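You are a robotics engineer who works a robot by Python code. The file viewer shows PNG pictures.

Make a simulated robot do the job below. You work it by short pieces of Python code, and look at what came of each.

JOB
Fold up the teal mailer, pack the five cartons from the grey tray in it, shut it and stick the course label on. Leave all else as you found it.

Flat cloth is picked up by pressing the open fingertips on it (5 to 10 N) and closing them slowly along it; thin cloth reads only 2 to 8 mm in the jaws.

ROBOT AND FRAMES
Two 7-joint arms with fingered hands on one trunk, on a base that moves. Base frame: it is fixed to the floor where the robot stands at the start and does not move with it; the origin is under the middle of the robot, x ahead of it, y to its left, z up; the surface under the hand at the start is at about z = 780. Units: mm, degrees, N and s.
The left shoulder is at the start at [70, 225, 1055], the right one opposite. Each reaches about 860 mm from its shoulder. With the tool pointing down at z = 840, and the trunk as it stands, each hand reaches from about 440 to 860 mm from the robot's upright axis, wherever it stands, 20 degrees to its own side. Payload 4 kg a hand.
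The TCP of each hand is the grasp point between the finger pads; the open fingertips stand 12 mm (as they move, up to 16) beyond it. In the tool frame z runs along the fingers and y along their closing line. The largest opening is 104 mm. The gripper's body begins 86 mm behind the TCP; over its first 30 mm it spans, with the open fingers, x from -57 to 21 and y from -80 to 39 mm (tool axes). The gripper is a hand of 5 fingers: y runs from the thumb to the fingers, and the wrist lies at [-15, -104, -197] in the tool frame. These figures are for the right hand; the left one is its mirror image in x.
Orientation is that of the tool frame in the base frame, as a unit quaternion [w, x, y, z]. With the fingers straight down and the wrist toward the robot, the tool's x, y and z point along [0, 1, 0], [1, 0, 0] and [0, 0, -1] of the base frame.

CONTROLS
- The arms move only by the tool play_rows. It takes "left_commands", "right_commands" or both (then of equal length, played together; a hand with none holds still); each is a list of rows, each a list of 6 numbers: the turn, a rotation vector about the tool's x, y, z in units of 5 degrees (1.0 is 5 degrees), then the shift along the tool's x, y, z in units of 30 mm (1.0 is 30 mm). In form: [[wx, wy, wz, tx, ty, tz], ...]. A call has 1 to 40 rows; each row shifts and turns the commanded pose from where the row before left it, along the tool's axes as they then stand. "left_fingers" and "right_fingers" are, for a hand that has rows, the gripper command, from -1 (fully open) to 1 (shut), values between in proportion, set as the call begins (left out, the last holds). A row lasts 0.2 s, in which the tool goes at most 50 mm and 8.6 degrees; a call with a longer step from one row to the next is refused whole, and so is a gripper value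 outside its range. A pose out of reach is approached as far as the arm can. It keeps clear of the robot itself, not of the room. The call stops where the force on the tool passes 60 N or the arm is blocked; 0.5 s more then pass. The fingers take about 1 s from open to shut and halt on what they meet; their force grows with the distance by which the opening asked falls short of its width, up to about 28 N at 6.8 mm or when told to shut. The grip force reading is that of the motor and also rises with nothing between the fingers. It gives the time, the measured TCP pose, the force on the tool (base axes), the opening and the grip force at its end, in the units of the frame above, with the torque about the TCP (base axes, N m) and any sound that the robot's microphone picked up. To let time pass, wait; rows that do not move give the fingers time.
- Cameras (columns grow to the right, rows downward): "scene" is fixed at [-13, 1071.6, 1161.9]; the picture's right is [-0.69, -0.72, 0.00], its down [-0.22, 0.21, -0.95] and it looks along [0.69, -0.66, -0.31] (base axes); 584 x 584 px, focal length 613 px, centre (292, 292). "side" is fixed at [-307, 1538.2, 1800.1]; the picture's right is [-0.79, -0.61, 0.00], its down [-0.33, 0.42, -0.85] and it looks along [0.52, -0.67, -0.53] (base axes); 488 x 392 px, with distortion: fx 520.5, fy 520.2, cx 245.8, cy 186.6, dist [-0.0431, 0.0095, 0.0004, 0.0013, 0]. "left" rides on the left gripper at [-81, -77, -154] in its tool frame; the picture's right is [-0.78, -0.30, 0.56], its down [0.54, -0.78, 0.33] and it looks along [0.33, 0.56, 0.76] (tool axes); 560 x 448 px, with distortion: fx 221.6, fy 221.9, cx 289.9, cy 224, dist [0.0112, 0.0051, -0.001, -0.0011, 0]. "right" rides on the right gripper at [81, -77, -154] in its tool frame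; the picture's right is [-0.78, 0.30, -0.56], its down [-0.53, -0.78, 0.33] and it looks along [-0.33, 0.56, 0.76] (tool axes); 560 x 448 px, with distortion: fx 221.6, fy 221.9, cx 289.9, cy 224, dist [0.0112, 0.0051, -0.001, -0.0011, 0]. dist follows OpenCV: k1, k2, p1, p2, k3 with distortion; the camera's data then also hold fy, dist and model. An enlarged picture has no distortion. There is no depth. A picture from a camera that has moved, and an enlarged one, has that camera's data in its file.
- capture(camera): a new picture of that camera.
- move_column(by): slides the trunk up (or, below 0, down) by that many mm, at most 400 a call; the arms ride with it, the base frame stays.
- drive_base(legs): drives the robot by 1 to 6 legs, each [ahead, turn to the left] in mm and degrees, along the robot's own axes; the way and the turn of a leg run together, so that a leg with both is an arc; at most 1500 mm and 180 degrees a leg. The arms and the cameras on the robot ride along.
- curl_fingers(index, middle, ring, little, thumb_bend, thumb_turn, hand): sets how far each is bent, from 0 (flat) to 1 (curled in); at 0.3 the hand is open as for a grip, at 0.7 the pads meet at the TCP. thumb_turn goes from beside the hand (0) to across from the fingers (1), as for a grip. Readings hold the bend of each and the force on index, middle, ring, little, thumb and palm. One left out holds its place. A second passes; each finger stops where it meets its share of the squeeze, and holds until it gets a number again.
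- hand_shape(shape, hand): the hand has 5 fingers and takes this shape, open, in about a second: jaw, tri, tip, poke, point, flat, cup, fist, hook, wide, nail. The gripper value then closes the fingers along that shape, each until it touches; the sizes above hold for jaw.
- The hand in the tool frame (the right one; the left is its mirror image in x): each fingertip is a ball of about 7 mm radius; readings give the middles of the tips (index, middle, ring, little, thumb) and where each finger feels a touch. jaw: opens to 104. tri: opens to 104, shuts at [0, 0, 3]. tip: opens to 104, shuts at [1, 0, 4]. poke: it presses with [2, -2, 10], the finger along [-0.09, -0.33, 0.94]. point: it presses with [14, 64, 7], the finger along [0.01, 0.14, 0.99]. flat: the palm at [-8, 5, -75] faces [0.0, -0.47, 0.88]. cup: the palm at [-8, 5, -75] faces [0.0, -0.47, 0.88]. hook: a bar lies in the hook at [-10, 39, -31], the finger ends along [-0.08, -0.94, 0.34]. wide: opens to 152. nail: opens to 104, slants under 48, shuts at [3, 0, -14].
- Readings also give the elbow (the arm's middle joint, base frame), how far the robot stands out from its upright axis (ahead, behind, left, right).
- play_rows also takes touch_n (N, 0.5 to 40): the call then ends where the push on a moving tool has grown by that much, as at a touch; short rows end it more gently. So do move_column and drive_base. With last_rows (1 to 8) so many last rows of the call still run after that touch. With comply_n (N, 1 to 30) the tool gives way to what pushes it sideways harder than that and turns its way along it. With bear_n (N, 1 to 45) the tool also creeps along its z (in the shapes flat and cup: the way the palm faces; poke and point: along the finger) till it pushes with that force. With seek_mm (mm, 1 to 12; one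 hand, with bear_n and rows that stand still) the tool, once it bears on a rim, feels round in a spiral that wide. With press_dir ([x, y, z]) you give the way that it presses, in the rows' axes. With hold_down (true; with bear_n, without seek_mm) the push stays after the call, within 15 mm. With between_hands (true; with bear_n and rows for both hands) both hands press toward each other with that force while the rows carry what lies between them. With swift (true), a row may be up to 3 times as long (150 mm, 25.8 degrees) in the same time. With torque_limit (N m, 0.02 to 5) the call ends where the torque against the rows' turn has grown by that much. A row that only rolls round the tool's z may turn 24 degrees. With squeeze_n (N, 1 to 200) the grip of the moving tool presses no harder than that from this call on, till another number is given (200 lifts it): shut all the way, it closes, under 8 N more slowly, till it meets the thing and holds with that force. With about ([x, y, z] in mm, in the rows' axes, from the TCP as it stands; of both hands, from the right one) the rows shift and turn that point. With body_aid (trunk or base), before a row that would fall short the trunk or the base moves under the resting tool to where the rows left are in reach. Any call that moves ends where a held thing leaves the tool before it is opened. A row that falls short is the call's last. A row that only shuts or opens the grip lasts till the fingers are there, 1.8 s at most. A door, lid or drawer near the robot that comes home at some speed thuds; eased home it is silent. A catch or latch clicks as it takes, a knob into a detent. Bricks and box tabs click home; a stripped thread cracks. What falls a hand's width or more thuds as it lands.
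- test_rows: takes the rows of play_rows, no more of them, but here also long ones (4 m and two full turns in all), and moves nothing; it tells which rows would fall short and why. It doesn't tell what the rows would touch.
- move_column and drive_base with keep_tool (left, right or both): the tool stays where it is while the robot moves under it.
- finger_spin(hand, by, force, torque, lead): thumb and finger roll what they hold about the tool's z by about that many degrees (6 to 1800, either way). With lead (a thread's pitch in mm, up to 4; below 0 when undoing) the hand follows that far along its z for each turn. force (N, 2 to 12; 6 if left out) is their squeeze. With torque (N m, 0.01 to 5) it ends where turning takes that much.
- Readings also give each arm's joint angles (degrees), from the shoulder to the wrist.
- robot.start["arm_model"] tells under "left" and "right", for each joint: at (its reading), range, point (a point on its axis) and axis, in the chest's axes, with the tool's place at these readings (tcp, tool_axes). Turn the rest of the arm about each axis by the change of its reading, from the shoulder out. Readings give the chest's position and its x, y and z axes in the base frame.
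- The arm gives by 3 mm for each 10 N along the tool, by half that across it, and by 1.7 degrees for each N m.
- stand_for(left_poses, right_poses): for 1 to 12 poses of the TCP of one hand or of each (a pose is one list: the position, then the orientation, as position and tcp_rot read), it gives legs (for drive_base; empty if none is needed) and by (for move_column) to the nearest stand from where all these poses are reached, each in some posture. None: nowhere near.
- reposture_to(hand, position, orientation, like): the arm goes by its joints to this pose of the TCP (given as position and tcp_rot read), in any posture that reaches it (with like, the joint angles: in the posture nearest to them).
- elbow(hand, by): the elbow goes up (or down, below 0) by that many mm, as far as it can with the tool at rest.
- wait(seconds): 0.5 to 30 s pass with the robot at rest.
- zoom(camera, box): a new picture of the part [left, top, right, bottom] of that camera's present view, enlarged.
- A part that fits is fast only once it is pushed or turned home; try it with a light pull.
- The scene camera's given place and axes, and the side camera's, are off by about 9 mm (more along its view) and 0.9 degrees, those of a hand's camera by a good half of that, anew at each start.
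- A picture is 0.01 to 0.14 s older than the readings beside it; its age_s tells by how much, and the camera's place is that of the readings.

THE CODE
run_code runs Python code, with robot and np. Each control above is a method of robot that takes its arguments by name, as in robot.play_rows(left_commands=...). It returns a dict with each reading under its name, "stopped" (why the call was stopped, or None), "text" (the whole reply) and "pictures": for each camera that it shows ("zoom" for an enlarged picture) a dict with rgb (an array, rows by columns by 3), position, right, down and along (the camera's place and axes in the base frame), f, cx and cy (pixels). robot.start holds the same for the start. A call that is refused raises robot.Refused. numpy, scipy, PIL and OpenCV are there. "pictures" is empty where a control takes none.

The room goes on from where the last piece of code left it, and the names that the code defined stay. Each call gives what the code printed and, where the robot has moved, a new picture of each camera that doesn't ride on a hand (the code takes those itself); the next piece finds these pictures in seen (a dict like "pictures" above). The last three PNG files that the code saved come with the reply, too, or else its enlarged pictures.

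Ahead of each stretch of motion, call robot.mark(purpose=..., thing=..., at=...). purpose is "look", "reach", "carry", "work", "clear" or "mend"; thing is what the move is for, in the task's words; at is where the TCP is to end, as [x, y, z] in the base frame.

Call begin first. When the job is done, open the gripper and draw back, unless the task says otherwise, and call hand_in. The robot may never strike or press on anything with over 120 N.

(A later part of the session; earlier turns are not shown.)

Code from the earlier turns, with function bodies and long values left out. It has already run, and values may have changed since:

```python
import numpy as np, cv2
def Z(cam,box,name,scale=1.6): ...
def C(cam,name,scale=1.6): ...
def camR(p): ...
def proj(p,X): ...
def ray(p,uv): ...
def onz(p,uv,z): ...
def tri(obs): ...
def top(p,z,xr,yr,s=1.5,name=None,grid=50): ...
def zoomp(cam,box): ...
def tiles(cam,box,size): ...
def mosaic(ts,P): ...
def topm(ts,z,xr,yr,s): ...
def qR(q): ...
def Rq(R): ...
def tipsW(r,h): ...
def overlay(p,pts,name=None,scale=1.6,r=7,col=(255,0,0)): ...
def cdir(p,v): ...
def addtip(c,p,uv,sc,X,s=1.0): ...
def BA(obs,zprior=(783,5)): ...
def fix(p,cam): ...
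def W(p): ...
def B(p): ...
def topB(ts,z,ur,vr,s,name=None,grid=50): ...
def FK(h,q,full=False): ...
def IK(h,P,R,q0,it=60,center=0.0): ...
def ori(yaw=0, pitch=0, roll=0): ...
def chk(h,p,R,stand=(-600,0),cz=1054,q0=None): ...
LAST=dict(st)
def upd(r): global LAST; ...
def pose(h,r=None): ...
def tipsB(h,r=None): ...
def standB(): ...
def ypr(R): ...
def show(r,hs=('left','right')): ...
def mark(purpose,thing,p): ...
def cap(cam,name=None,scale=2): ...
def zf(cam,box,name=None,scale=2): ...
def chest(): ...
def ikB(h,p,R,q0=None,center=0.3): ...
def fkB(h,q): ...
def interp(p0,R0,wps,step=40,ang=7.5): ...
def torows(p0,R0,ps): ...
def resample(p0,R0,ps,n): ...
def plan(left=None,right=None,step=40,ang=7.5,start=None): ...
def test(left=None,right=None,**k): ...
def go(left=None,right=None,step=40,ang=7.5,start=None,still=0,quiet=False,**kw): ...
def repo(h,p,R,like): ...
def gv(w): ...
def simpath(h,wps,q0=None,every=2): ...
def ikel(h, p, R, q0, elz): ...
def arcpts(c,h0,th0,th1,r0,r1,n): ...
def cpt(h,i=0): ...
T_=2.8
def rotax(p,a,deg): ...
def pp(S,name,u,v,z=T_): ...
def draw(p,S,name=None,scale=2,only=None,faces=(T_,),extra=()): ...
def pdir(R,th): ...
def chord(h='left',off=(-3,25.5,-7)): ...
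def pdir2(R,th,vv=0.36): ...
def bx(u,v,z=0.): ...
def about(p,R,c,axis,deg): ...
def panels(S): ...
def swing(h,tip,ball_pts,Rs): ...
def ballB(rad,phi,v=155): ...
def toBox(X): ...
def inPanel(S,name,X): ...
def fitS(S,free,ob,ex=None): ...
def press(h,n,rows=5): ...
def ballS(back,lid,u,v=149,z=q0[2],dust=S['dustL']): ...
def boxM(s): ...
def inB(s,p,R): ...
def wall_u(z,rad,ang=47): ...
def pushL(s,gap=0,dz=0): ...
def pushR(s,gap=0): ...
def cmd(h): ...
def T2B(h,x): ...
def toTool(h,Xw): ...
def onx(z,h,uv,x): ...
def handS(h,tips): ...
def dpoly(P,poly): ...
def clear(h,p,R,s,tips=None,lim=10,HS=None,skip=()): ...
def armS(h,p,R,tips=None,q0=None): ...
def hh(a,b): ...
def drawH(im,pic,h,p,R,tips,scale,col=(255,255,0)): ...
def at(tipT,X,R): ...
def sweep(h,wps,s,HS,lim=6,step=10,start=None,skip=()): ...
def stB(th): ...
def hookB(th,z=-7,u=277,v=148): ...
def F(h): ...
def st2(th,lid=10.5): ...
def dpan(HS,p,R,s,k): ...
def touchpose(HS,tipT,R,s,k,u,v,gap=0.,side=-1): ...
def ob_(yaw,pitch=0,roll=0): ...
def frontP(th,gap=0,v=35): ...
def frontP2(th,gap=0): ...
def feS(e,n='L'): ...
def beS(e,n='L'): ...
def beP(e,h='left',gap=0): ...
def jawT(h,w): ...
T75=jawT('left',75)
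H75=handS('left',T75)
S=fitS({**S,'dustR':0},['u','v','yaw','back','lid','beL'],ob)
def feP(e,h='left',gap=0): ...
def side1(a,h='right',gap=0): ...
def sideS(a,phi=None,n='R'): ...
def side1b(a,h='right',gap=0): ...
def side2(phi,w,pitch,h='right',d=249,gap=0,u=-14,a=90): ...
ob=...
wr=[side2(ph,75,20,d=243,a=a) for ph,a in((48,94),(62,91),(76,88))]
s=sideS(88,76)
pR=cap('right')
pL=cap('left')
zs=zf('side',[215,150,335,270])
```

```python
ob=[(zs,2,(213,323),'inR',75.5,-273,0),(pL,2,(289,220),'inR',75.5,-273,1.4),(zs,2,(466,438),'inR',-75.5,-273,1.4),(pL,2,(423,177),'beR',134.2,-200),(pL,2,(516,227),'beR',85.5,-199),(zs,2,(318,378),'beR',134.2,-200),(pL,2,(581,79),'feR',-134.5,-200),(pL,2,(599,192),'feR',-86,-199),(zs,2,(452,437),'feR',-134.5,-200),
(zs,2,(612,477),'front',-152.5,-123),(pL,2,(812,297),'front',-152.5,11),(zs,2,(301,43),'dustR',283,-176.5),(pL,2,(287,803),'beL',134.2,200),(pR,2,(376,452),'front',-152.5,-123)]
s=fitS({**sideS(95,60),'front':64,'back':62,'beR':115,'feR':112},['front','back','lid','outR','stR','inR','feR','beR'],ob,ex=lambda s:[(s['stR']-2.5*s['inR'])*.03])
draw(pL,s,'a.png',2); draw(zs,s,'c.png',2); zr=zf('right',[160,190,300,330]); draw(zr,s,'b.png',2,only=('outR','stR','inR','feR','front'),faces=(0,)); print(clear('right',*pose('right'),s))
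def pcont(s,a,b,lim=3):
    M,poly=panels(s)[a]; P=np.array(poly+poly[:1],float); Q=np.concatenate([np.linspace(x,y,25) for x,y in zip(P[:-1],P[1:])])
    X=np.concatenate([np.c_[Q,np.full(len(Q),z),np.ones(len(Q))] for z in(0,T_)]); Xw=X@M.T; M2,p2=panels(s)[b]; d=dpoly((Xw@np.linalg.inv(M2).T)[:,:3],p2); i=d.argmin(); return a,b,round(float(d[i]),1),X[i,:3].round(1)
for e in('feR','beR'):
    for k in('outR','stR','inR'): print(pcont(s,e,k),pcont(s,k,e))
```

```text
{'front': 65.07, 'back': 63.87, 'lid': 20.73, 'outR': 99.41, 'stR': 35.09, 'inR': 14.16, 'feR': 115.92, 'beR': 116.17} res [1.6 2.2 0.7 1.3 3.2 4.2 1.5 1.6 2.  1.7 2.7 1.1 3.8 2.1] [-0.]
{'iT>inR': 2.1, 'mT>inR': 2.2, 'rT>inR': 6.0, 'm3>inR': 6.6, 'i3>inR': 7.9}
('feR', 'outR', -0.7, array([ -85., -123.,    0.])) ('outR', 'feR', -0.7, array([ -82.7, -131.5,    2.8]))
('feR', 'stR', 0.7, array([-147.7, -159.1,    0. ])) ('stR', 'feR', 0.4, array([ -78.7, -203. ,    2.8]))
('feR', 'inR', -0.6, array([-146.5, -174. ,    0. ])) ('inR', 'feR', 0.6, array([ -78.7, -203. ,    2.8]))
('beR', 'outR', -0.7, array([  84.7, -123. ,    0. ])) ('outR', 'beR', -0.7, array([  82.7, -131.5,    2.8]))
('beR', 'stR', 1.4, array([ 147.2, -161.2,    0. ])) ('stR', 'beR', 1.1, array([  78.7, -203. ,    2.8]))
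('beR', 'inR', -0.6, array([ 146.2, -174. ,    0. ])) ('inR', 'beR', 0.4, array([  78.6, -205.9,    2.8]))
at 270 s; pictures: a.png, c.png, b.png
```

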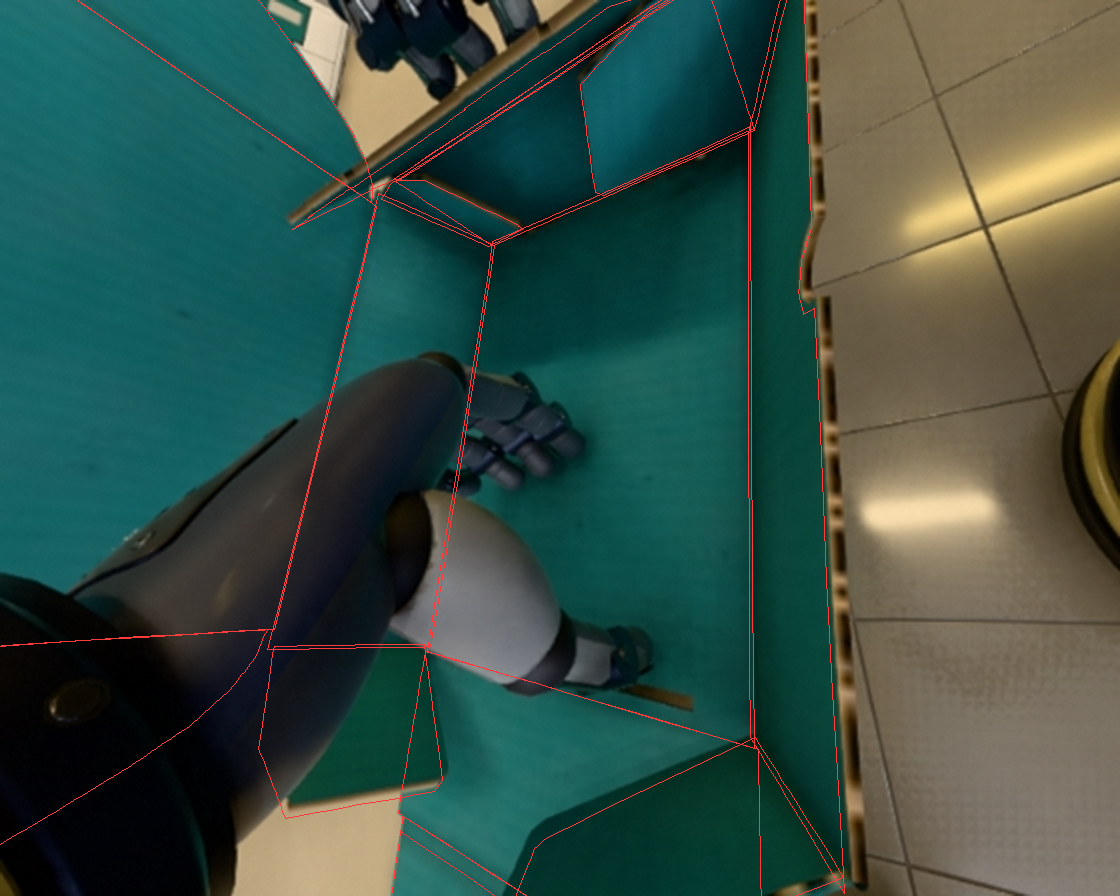

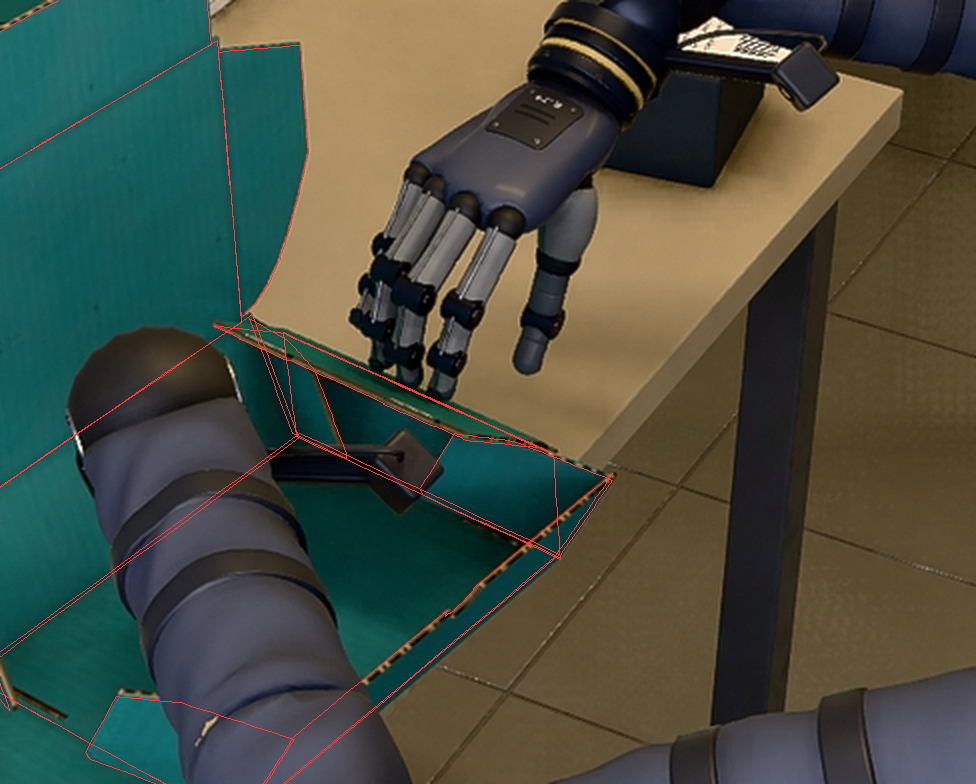

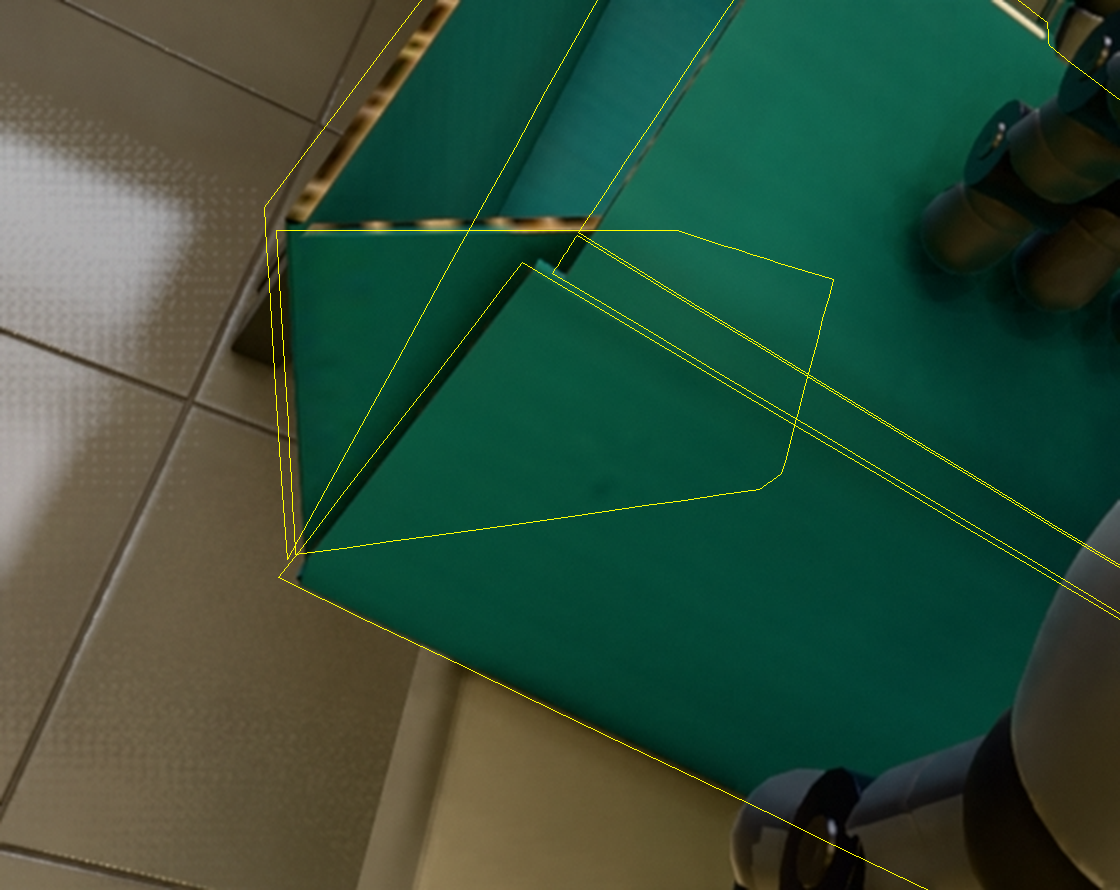

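```python
pc,Rc=cmd('right'); pr,Rr=pose('right'); print(pc,pr,[toBox(x).round(1) for x in tipsB('right')])
Mb=boxM(S)[:3,:3]
wr=[(pc+Mb@np.array(d),Rc) for d in([0,-3,-2],[0,-5,-5],[0,-6,-8.5])]
r=go(right=wr,step=4,still=2,start={'right':(pc,Rc)}); print(F('left'),[toBox(x).round(1) for x in tipsB('right')])
s={**s,'outR':89,'stR':56,'inR':24,'feR':120,'beR':120}
pL=cap('left'); draw(pL,s,'a.png',2); zs=zf('side',[215,150,335,270]); draw(zs,s,'c.png',2); zr=zf('right',[160,170,330,340]); draw(zr,s,'b.png',2,only=('outR','stR','inR','feR','front'),faces=(0,))
```

```text
[-165.8 -101.4   85.1] [-164.4 -101.9   89.8] [array([-30.3, -90.8, 100. ]), array([-13.9, -86.7, 102.5]), array([  3.9, -89.1, 105.5]), array([ 19.1, -93.6, 119.5]), array([ -24.7, -173.4,   70.7])]
t 271.2 stopped: None | stand [-722.4    4.5    0.7] cz 1114.0
  right p [-164.9 -106.3   83.8] ypr [82.  21.2 -0.4] F [ 1.1 -1.4  9.1] w 74.7 ff [0.0, 8.4, 0.0, 0.0, 0.1, 0.0] q [ 52.  42. -50.  86. 108. -63. -58.] el [-440. -423.  185.]
  > left_mean force: [-3.58, 3.69, 26.37]
  > left_touch: [[-10.0, 48.8, 10.2], [7.8, 44.7, 11.4], -, -, -]
  > right_mean force: [0.16, -1.13, 8.79]
  > right_touch: [-, [-8.3, 45.5, 11.6], -, -, -]
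  > right joints allow a turn about the tool's z of: [200.0, -130.0]
[-3.6  5.  26.6] [array([-30.8, -92.4,  95.9]), array([-13.6, -92.4,  96.3]), array([  4. , -93.9, 100.1]), array([ 19.2, -98.5, 114.1]), array([ -24.5, -177.7,   64.2])]
at 271 s; pictures: scene, side, a.png, c.png, b.png
```

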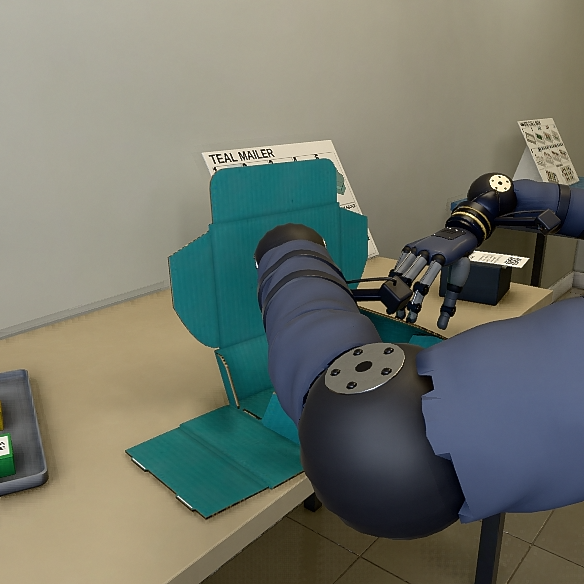

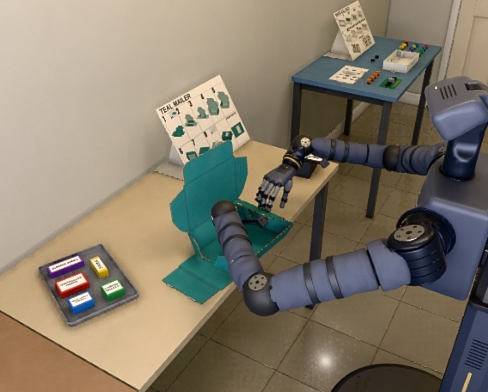

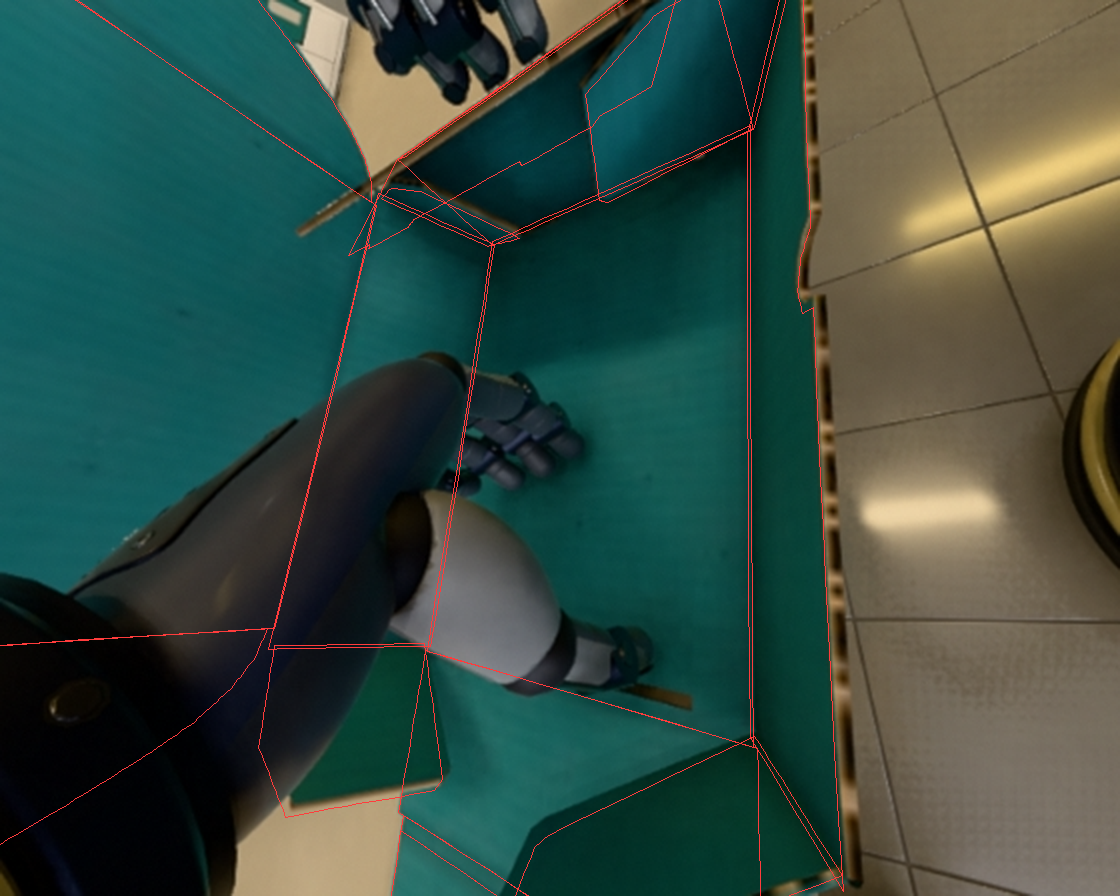

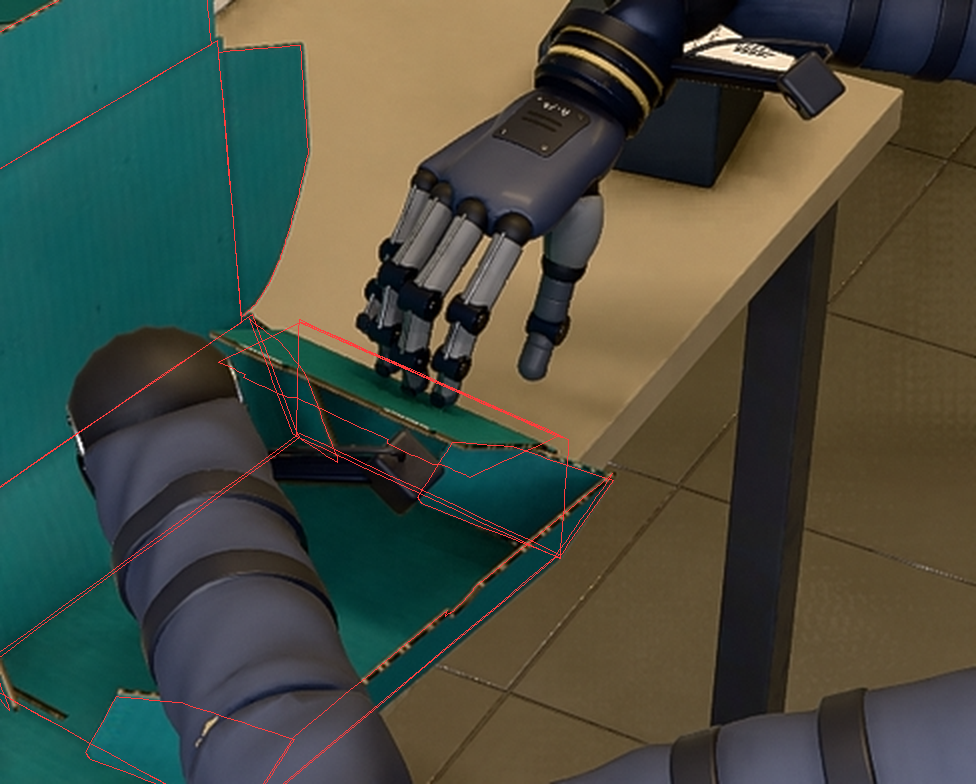

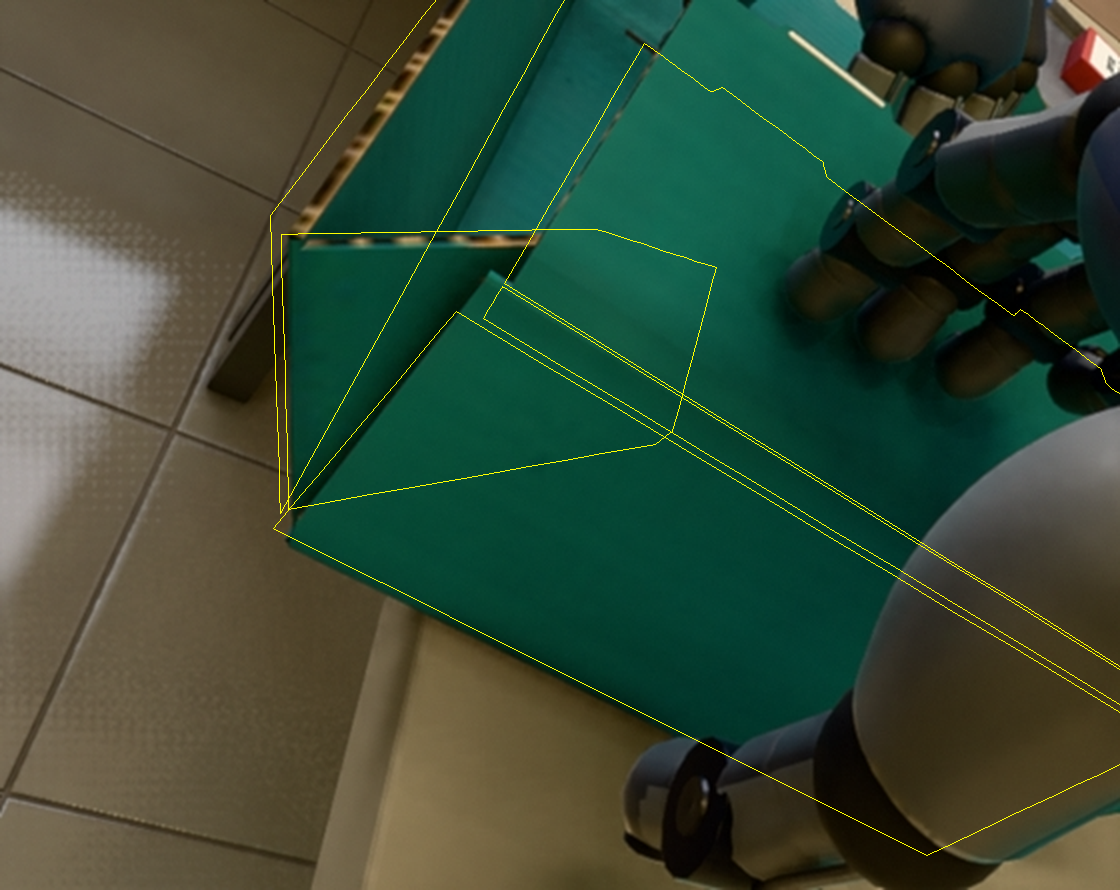

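```python
SJ={**s,'outR':99.4,'stR':39,'inR':15,'feR':118,'beR':118,'front':65,'back':64}
def wallgrip(th,h=40,v=58,up=0):
    s_={**S,'front':th}; return pp(s_,'front',-81.5-h-up,v,1.4),ob_(0,90-th)
pg,Rg=wallgrip(65); pc,Rc=cmd('left'); pl,Rl=pose('left')
wl=[(pl+[0,0,12],Rc),(pl+[-4,-4,60],ob_(-52,-3)),(pl+[-40,-6,92],ob_(-28,8)),wallgrip(65,up=62),wallgrip(65,up=25),(pg,Rg)]
sweep('left',wl[1:],SJ,H75,lim=14,start=wl[0])
aR=armS('right',*pose('right')); print(min(hh(armS('left',*w,tips=T75),aR) for w in wl+[wallgrip(90)]))
for th in(65,90): print(clear('left',*wallgrip(th),{**SJ,'front':th},HS=handS('left',jawT('left',3)),lim=10))
print(robot.test_rows(**plan(left=wl+[wallgrip(90)],step=300,ang=60,start={'left':(pc,Rc)}))['text'])
```

```text
left sweep {}
(89, 'i1', 'm2')
{'tT>front': -0.2, 'iT>front': 0.1, 'mT>front': 0.1, 'rT>front': 1.1, 't2>front': 1.5, 'lT>front': 3.0, 'i3>front': 3.8, 'm3>front': 4.8, 'l3>front': 5.4, 'r3>front': 5.9, 'l2>front': 8.5, 'i2>front': 8.9}
{'tT>front': -0.2, 'iT>front': 0.1, 'mT>front': 0.1, 'rT>front': 1.1, 't2>front': 1.4, 'lT>front': 3.0, 'i3>front': 3.8, 'm3>front': 4.8, 'l3>front': 5.4, 'r3>front': 5.9, 'l2>front': 8.5, 'i2>front': 8.9}
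every row is in reach
left fingertips at the last pose, as now bent (base frame): [[436.0, 579.0, 817.0], [437.0, 596.0, 817.0], [438.0, 612.0, 821.0], [438.0, 628.0, 835.0], [347.0, 585.0, 819.0]]
at 271 s; pictures: scene, side
```

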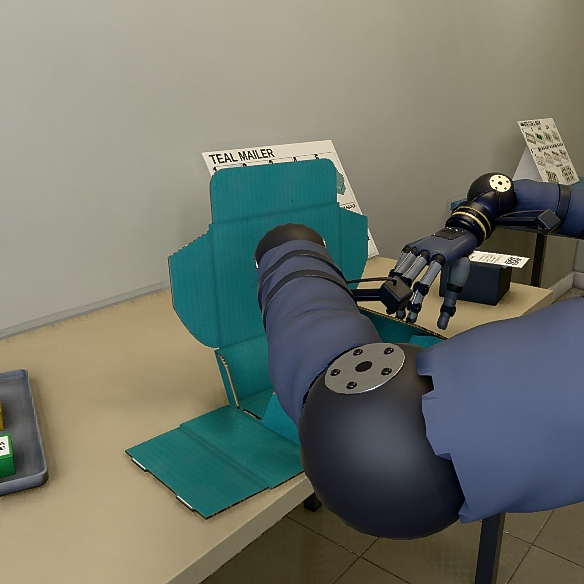

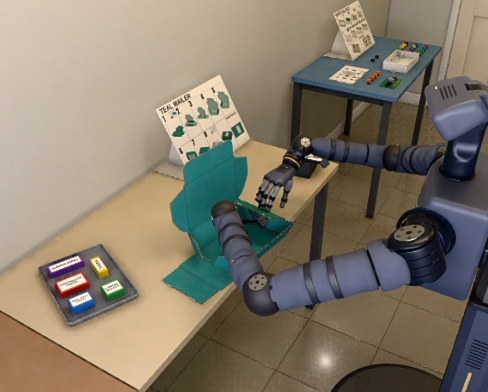

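```python
H45=handS('left',jawT('left',45)); sweep('left',wl[1:],SJ,H45,lim=10,start=wl[0])
mark('mend','teal mailer',pg)
r=go(left=wl,step=30,start={'left':(pc,Rc)},left_fingers=gv(45)); print(F('right'))
pL=cap('left'); draw(pL,SJ,'a.png',2); pR=cap('right'); draw(pR,SJ,'b.png',2); print([inPanel(SJ,'front',x).round(1) for x in tipsB('left')])
```

```text
left sweep {}
t 274.7 stopped: None | stand [-722.4    4.5    0.7] cz 1114.4
  left p [-209.7   94.8   38.8] ypr [-7.5 24.7 -0.3] F [-0.   0.6 -0.6] w 44.6 ff [0.0, 0.0, 0.0, 0.0, 0.1, 0.0] q [ 42.  40. -71. 125.  -5. -75.  72.] el [-476.  430.  144.]
  > right_touch: [-, [-8.5, 45.6, 12.4], -, -, -]
  > left joints allow a turn about the tool's z of: [80.0, -80.0]
[-1.8 -0.9  8.3]
[array([-117. ,   51.4,   32.1]), array([-116.7,   68.8,   32.2]), array([-121.6,   83.9,   33.7]), array([-134.4,  100.5,   34.6]), array([-119. ,   56.7,  -27.7])]
at 275 s; pictures: scene, side, a.png, b.png
```

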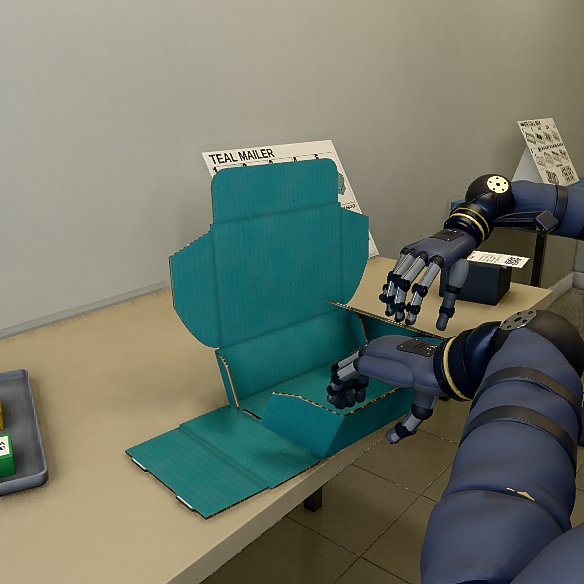

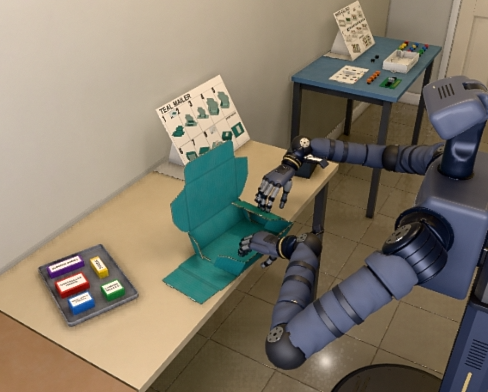

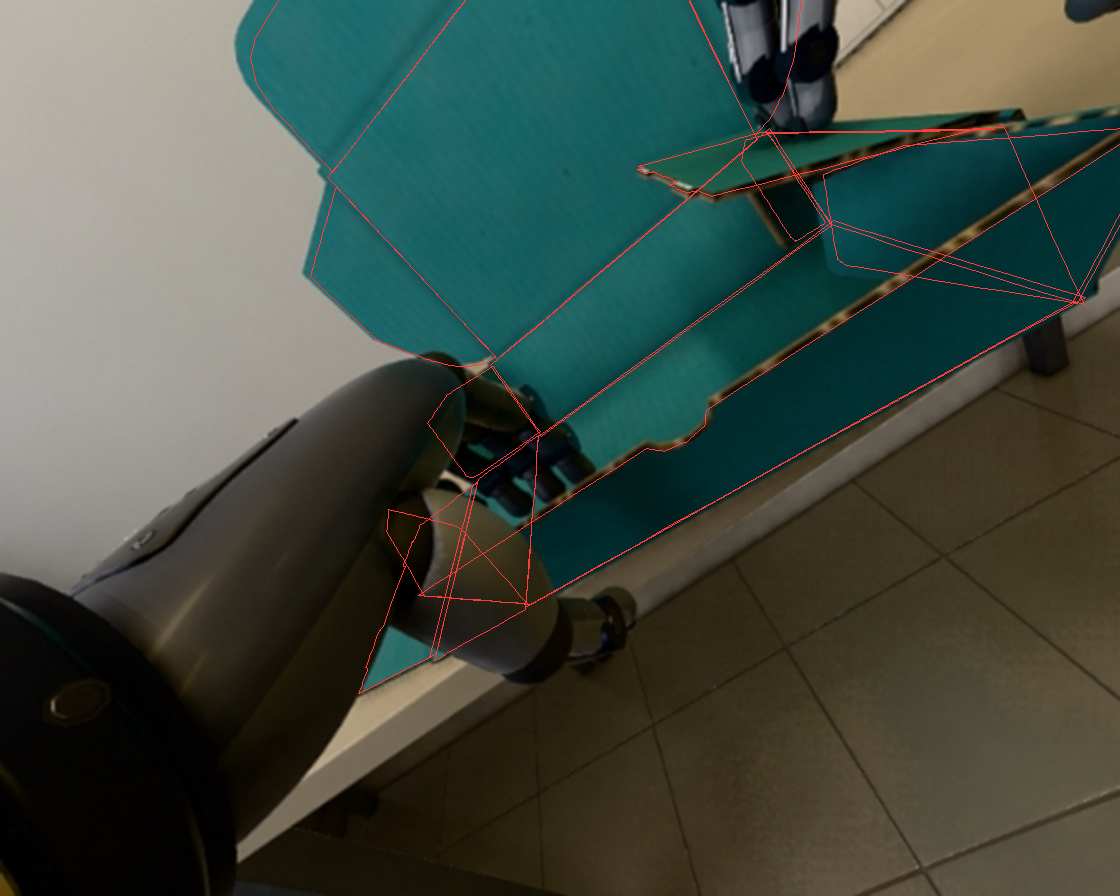

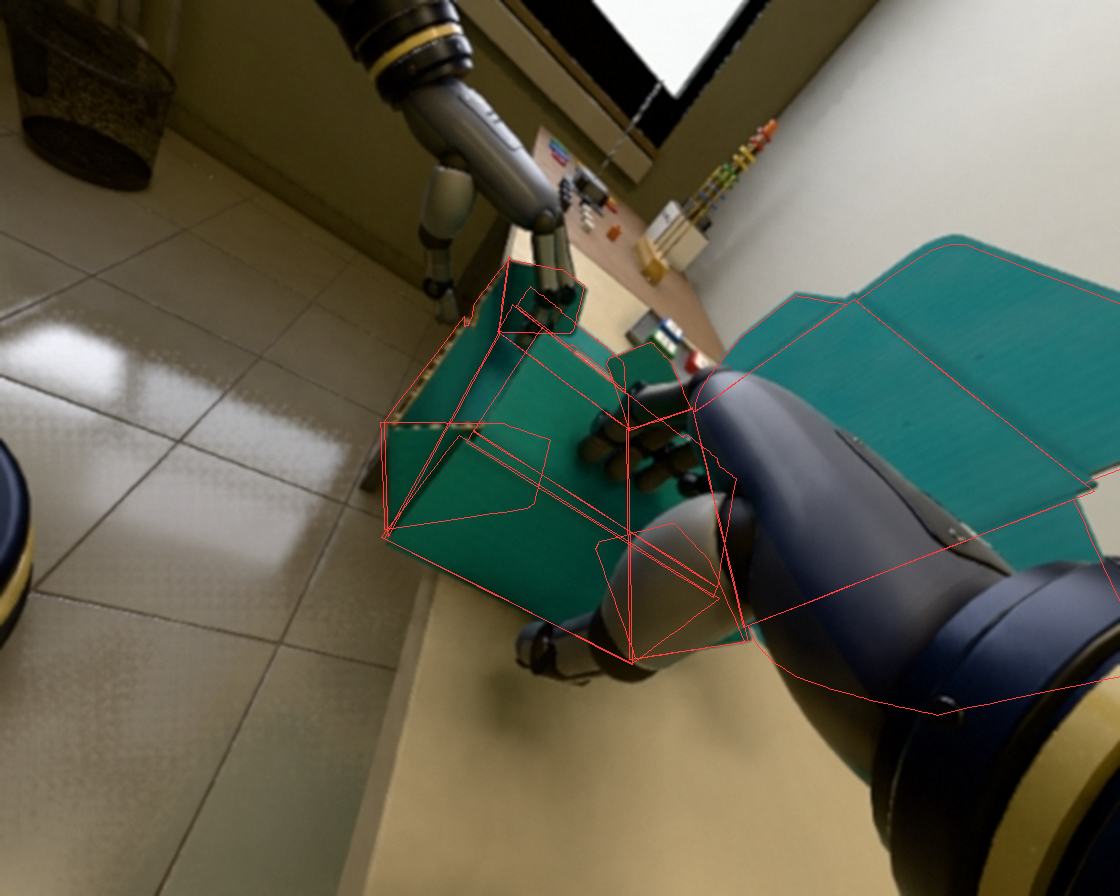

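```python
mark('mend','teal mailer',pg)
r=upd(robot.play_rows(left_commands=[[0]*6],left_fingers=1,squeeze_n=20)); show(r,['left']); print(LAST['left_fingertips'])
pc,Rc=cmd('right'); T=np.array(LAST['right_fingertips'])
wr=[at(T[1],bx(-14,v,z),Rc) for v,z in((-94,100),(-101,110),(-110,118))]
mark('mend','teal mailer',wr[-1][0])
r=go(right=wr,step=8,still=2,start={'right':(pc,Rc)}); print(F('left'))
s={**SJ,'outR':86,'stR':28,'inR':12,'feR':96,'beR':96}
pL=cap('left'); draw(pL,s,'a.png',2); pR=cap('right'); draw(pR,s,'b.png',2); z=zf('scene',[290,250,490,450]); draw(z,s,'c.png',2)
```

```text
t 276.8 stopped: None | stand [-722.4    4.5    0.7] cz 1114.4
  left p [-210.6   95.5   39.7] ypr [-7.6 24.6 -0. ] F [2.4 1.1 2.2] w 0.5 ff [6.8, 3.0, 2.0, 2.3, 11.0, 0.0] q [ 42.  40. -71. 125.  -5. -75.  72.] el [-473.  430.  144.]
  > left_mean force: [0.68, 0.04, 0.61]
  > left_touch: [[-6.8, -0.2, 4.4], [10.7, 0.7, 4.2], [27.6, 0.6, 0.1], [42.5, 0.9, -11.9], [0.4, -3.7, 2.2]]
  > right_mean force: [-1.45, -1.38, 8.49]
  > right_touch: [-, [-8.4, 44.9, 13.3], -, -, -]
  > left joints allow a turn about the tool's z of: [80.0, -80.0]
[[-7.2, 5.0, 3.8], [11.0, 5.5, 4.3], [28.8, 6.1, -0.3], [43.4, 5.3, -12.1], [0.1, -8.5, 2.8]]
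t 279.6 stopped: None | stand [-722.4    4.5    0.7] cz 1115.0
  right p [-167.6 -122.1  107.7] ypr [81.9 20.   0.3] F [ 0.5 -1.8  0.8] w 74.4 ff [0.9, 0.1, 0.1, 0.1, 0.0, 0.0] q [ 54.  44. -48.  88. 109. -66. -55.] el [-443. -436.  199.]
  > left_mean force: [-0.18, 1.79, 2.83]
  > left_touch: [[-11.0, -0.2, 5.6], [11.5, -0.4, 3.6], [26.9, -0.8, -0.6], [42.1, -2.3, -12.4], [-1.9, -3.1, 2.6]]
  > right_mean force: [0.33, -0.98, 0.39]
  > right_touch: [[10.2, 48.6, 11.1], -, -, -, -]
  > right joints allow a turn about the tool's z of: [200.0, -130.0]
[-0.5  1.7  2.6]
at 280 s; pictures: scene, side, a.png, b.png, c.png
```

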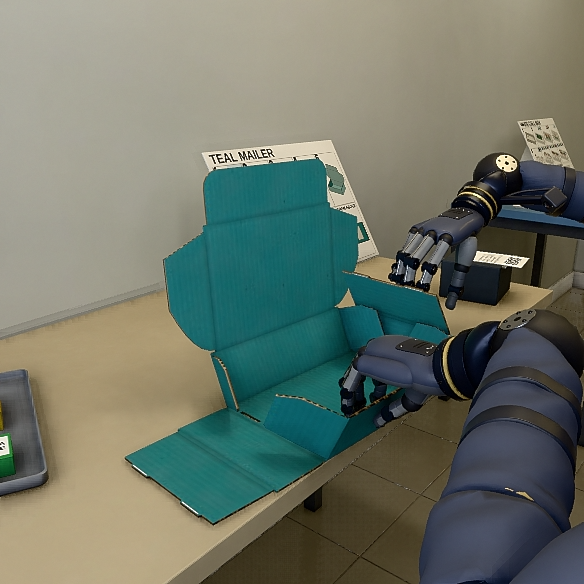

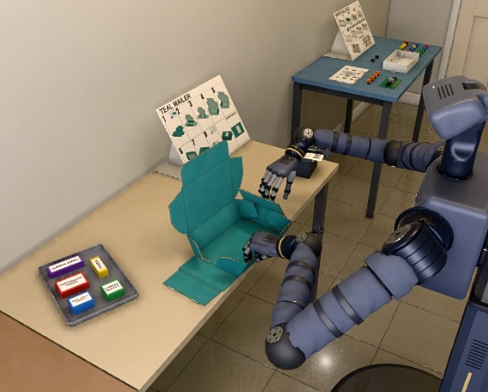

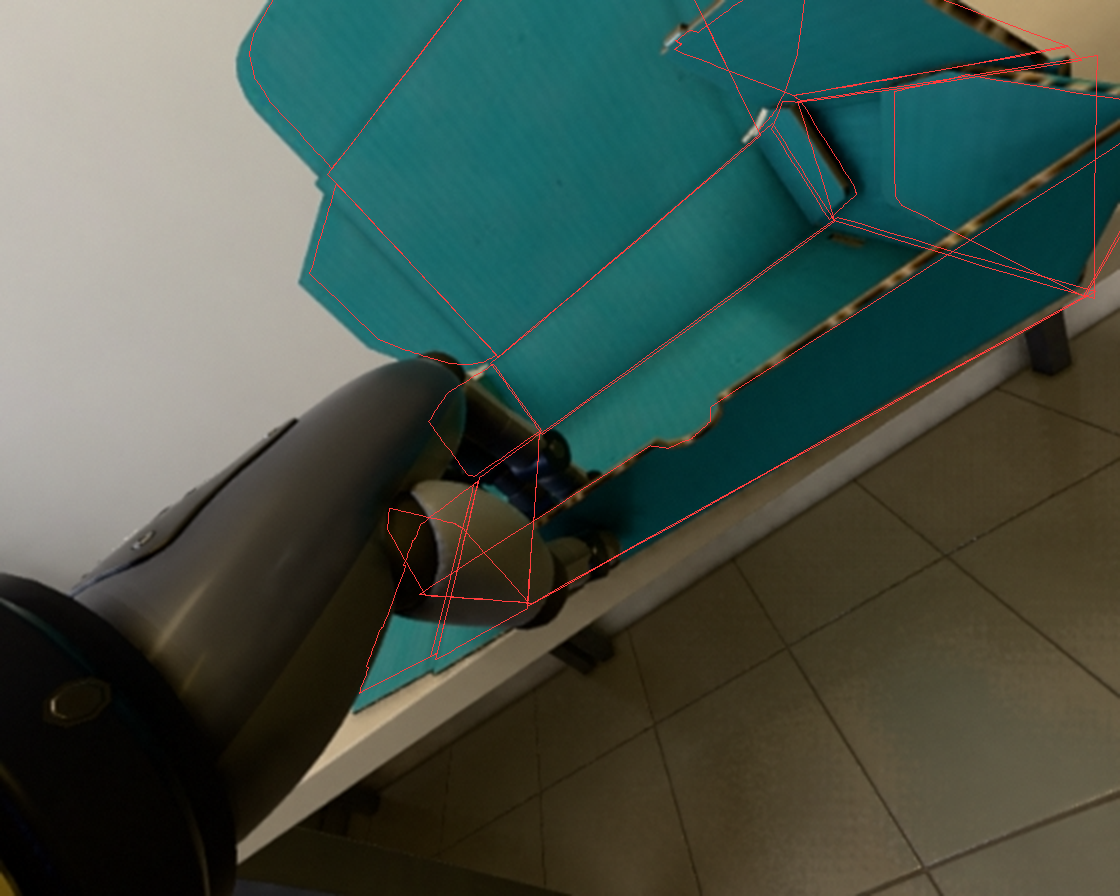

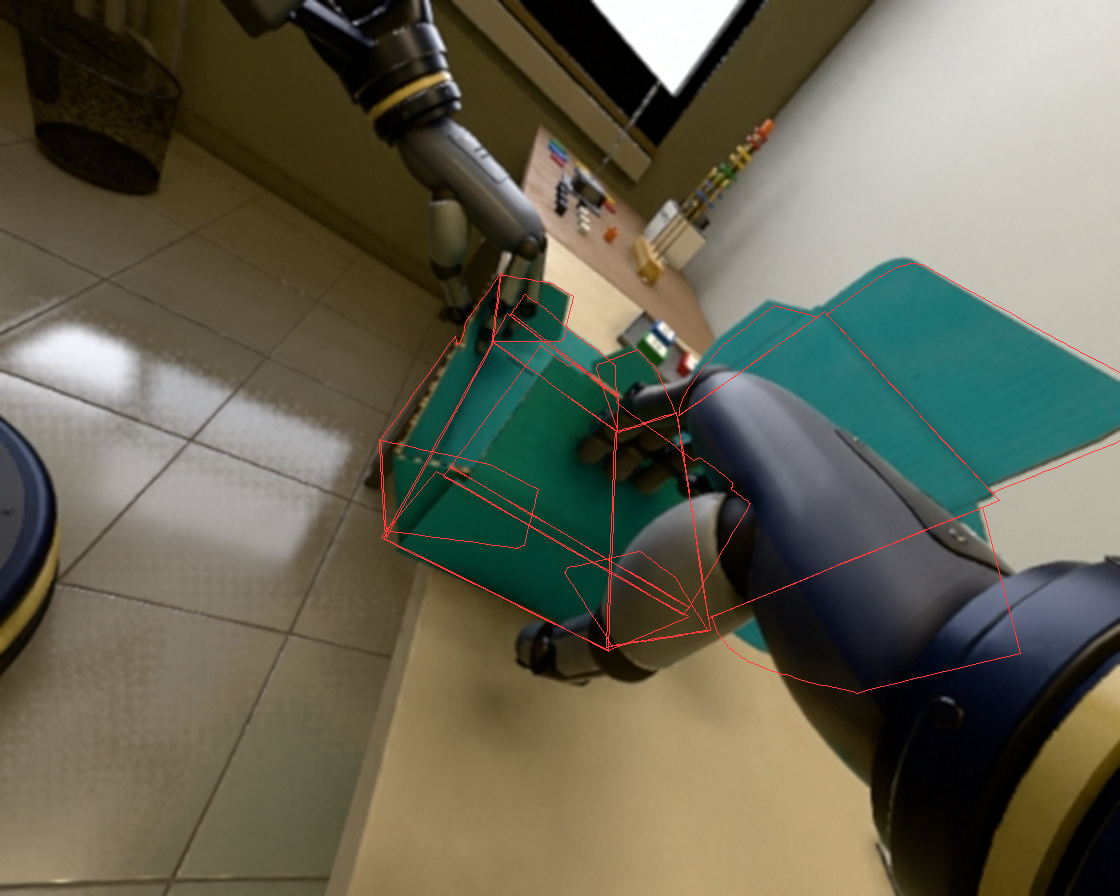

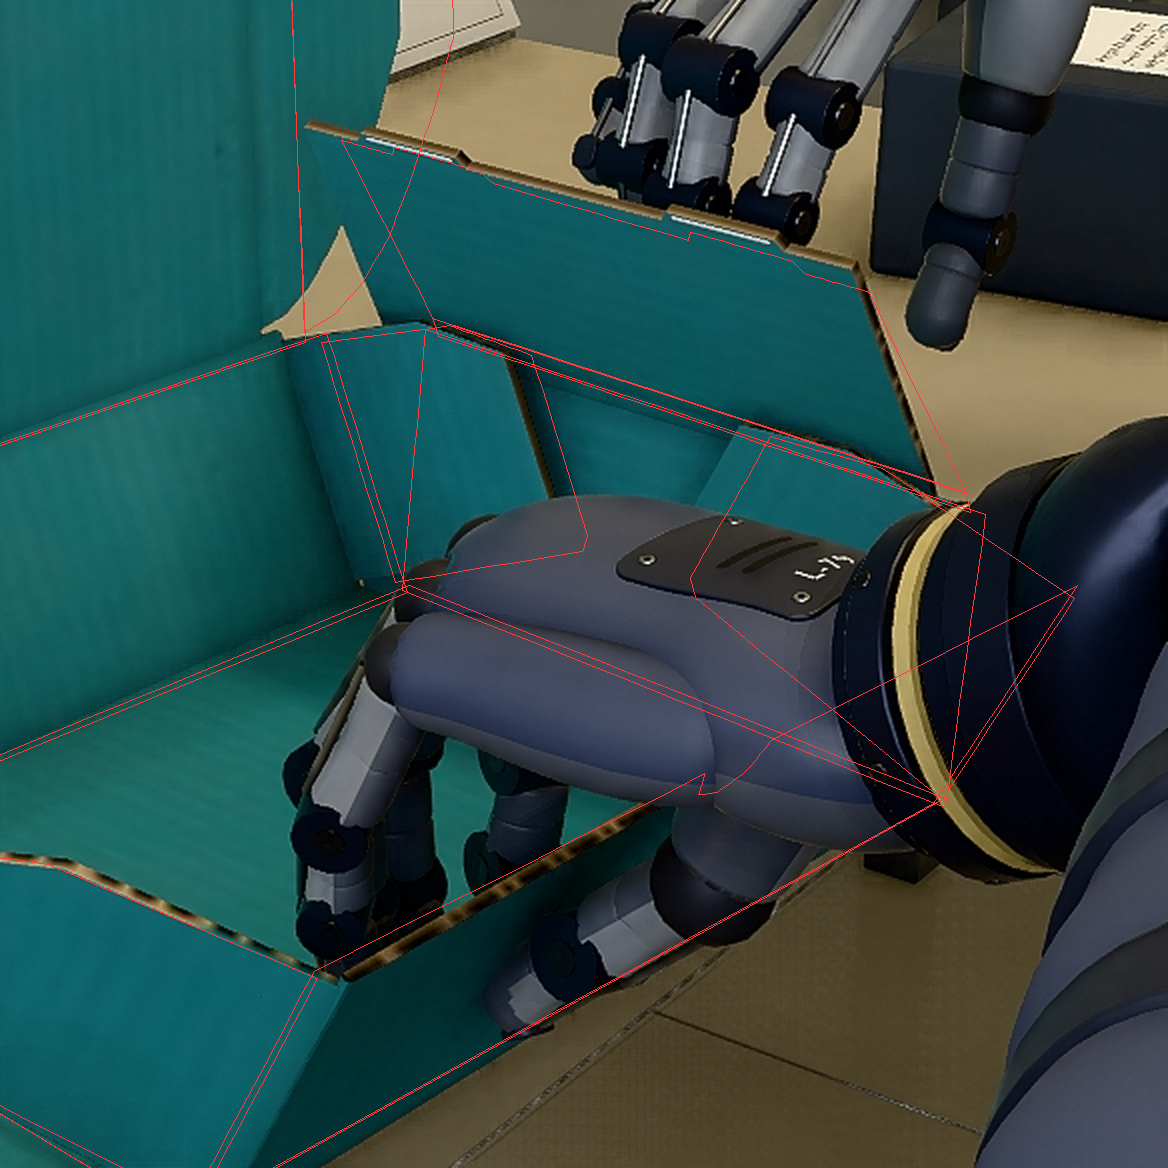

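```python
pS=cap('scene')
ob=[(pS,1,(125,458),'inL',75.5,273),(pS,1,(213,523),'inL',-75.5,273),(z,2,(307,128),'inR',75.5,-273),(z,2,(853,268),'inR',-75.5,-273),(z,2,(262,333),'lid',152.2,-114.5),(z,2,(510,362),'beR',134.2,-200),(z,2,(739,428),'feR',-134.5,-200),(z,2,(343,978),'front',-152.5,123),
(pR,2,(395,460),'front',-152.5,-123),(pR,2,(399,549),'outR',-82.7,-125.5,0),(pR,2,(452,479),'outR',-82.7,-197,0),(pL,2,(300,283),'dustL',283,176.5),(pL,2,(354,712),'inL',-75.5,273),(pL,2,(664,52),'inR',75.5,-273),(pL,2,(1070,60),'outR',-82.7,-197,1.4),(pL,2,(880,94),'feR',-134.5,-200),(pL,2,(722,398),'front',-152.5,-11)]
s=fitS(s,['u','v','yaw','front','back','lid','outR','stR','inR','feR','beR'],ob,ex=lambda s:[(s['stR']-2.3*s['inR'])*.03,(s['lid']-21)*.3])
draw(pL,s,'a.png',2); draw(pR,s,'b.png',2); draw(z,s,'c.png',2); print([inPanel(s,'front',x).round(1) for x in tipsB('left')],clear('right',*pose('right'),s))
```

```text
{'u': -118.51, 'v': 27.14, 'yaw': -4.95, 'front': 64.4, 'back': 66.24, 'lid': 16.13, 'outR': 87.69, 'stR': 17.95, 'inR': 16.55, 'feR': 95.77, 'beR': 94.2} res [0.8 0.6 0.8 0.5 2.  0.9 0.5 0.5 3.  2.8 2.8 0.5 0.4 1.4 1.4 0.6 1.3] [-0.6 -1.5]
[array([-117.9,   48.8,    5.8]), array([-118.8,   71.1,    6.9]), array([-122.3,   86.5,    8.7]), array([-134.2,  102.7,    7.2]), array([-120.3,   59.8,   -5.6])] {'iT>inR': -1.9, 'mT>inR': 0.2, 'm3>inR': 1.6, 'i3>inR': 2.0, 'rT>inR': 2.8, 'm2>inR': 3.2, 'r3>inR': 5.3, 'i2>inR': 7.3, 'r2>inR': 8.5}
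at 280 s; pictures: a.png, b.png, c.png
```

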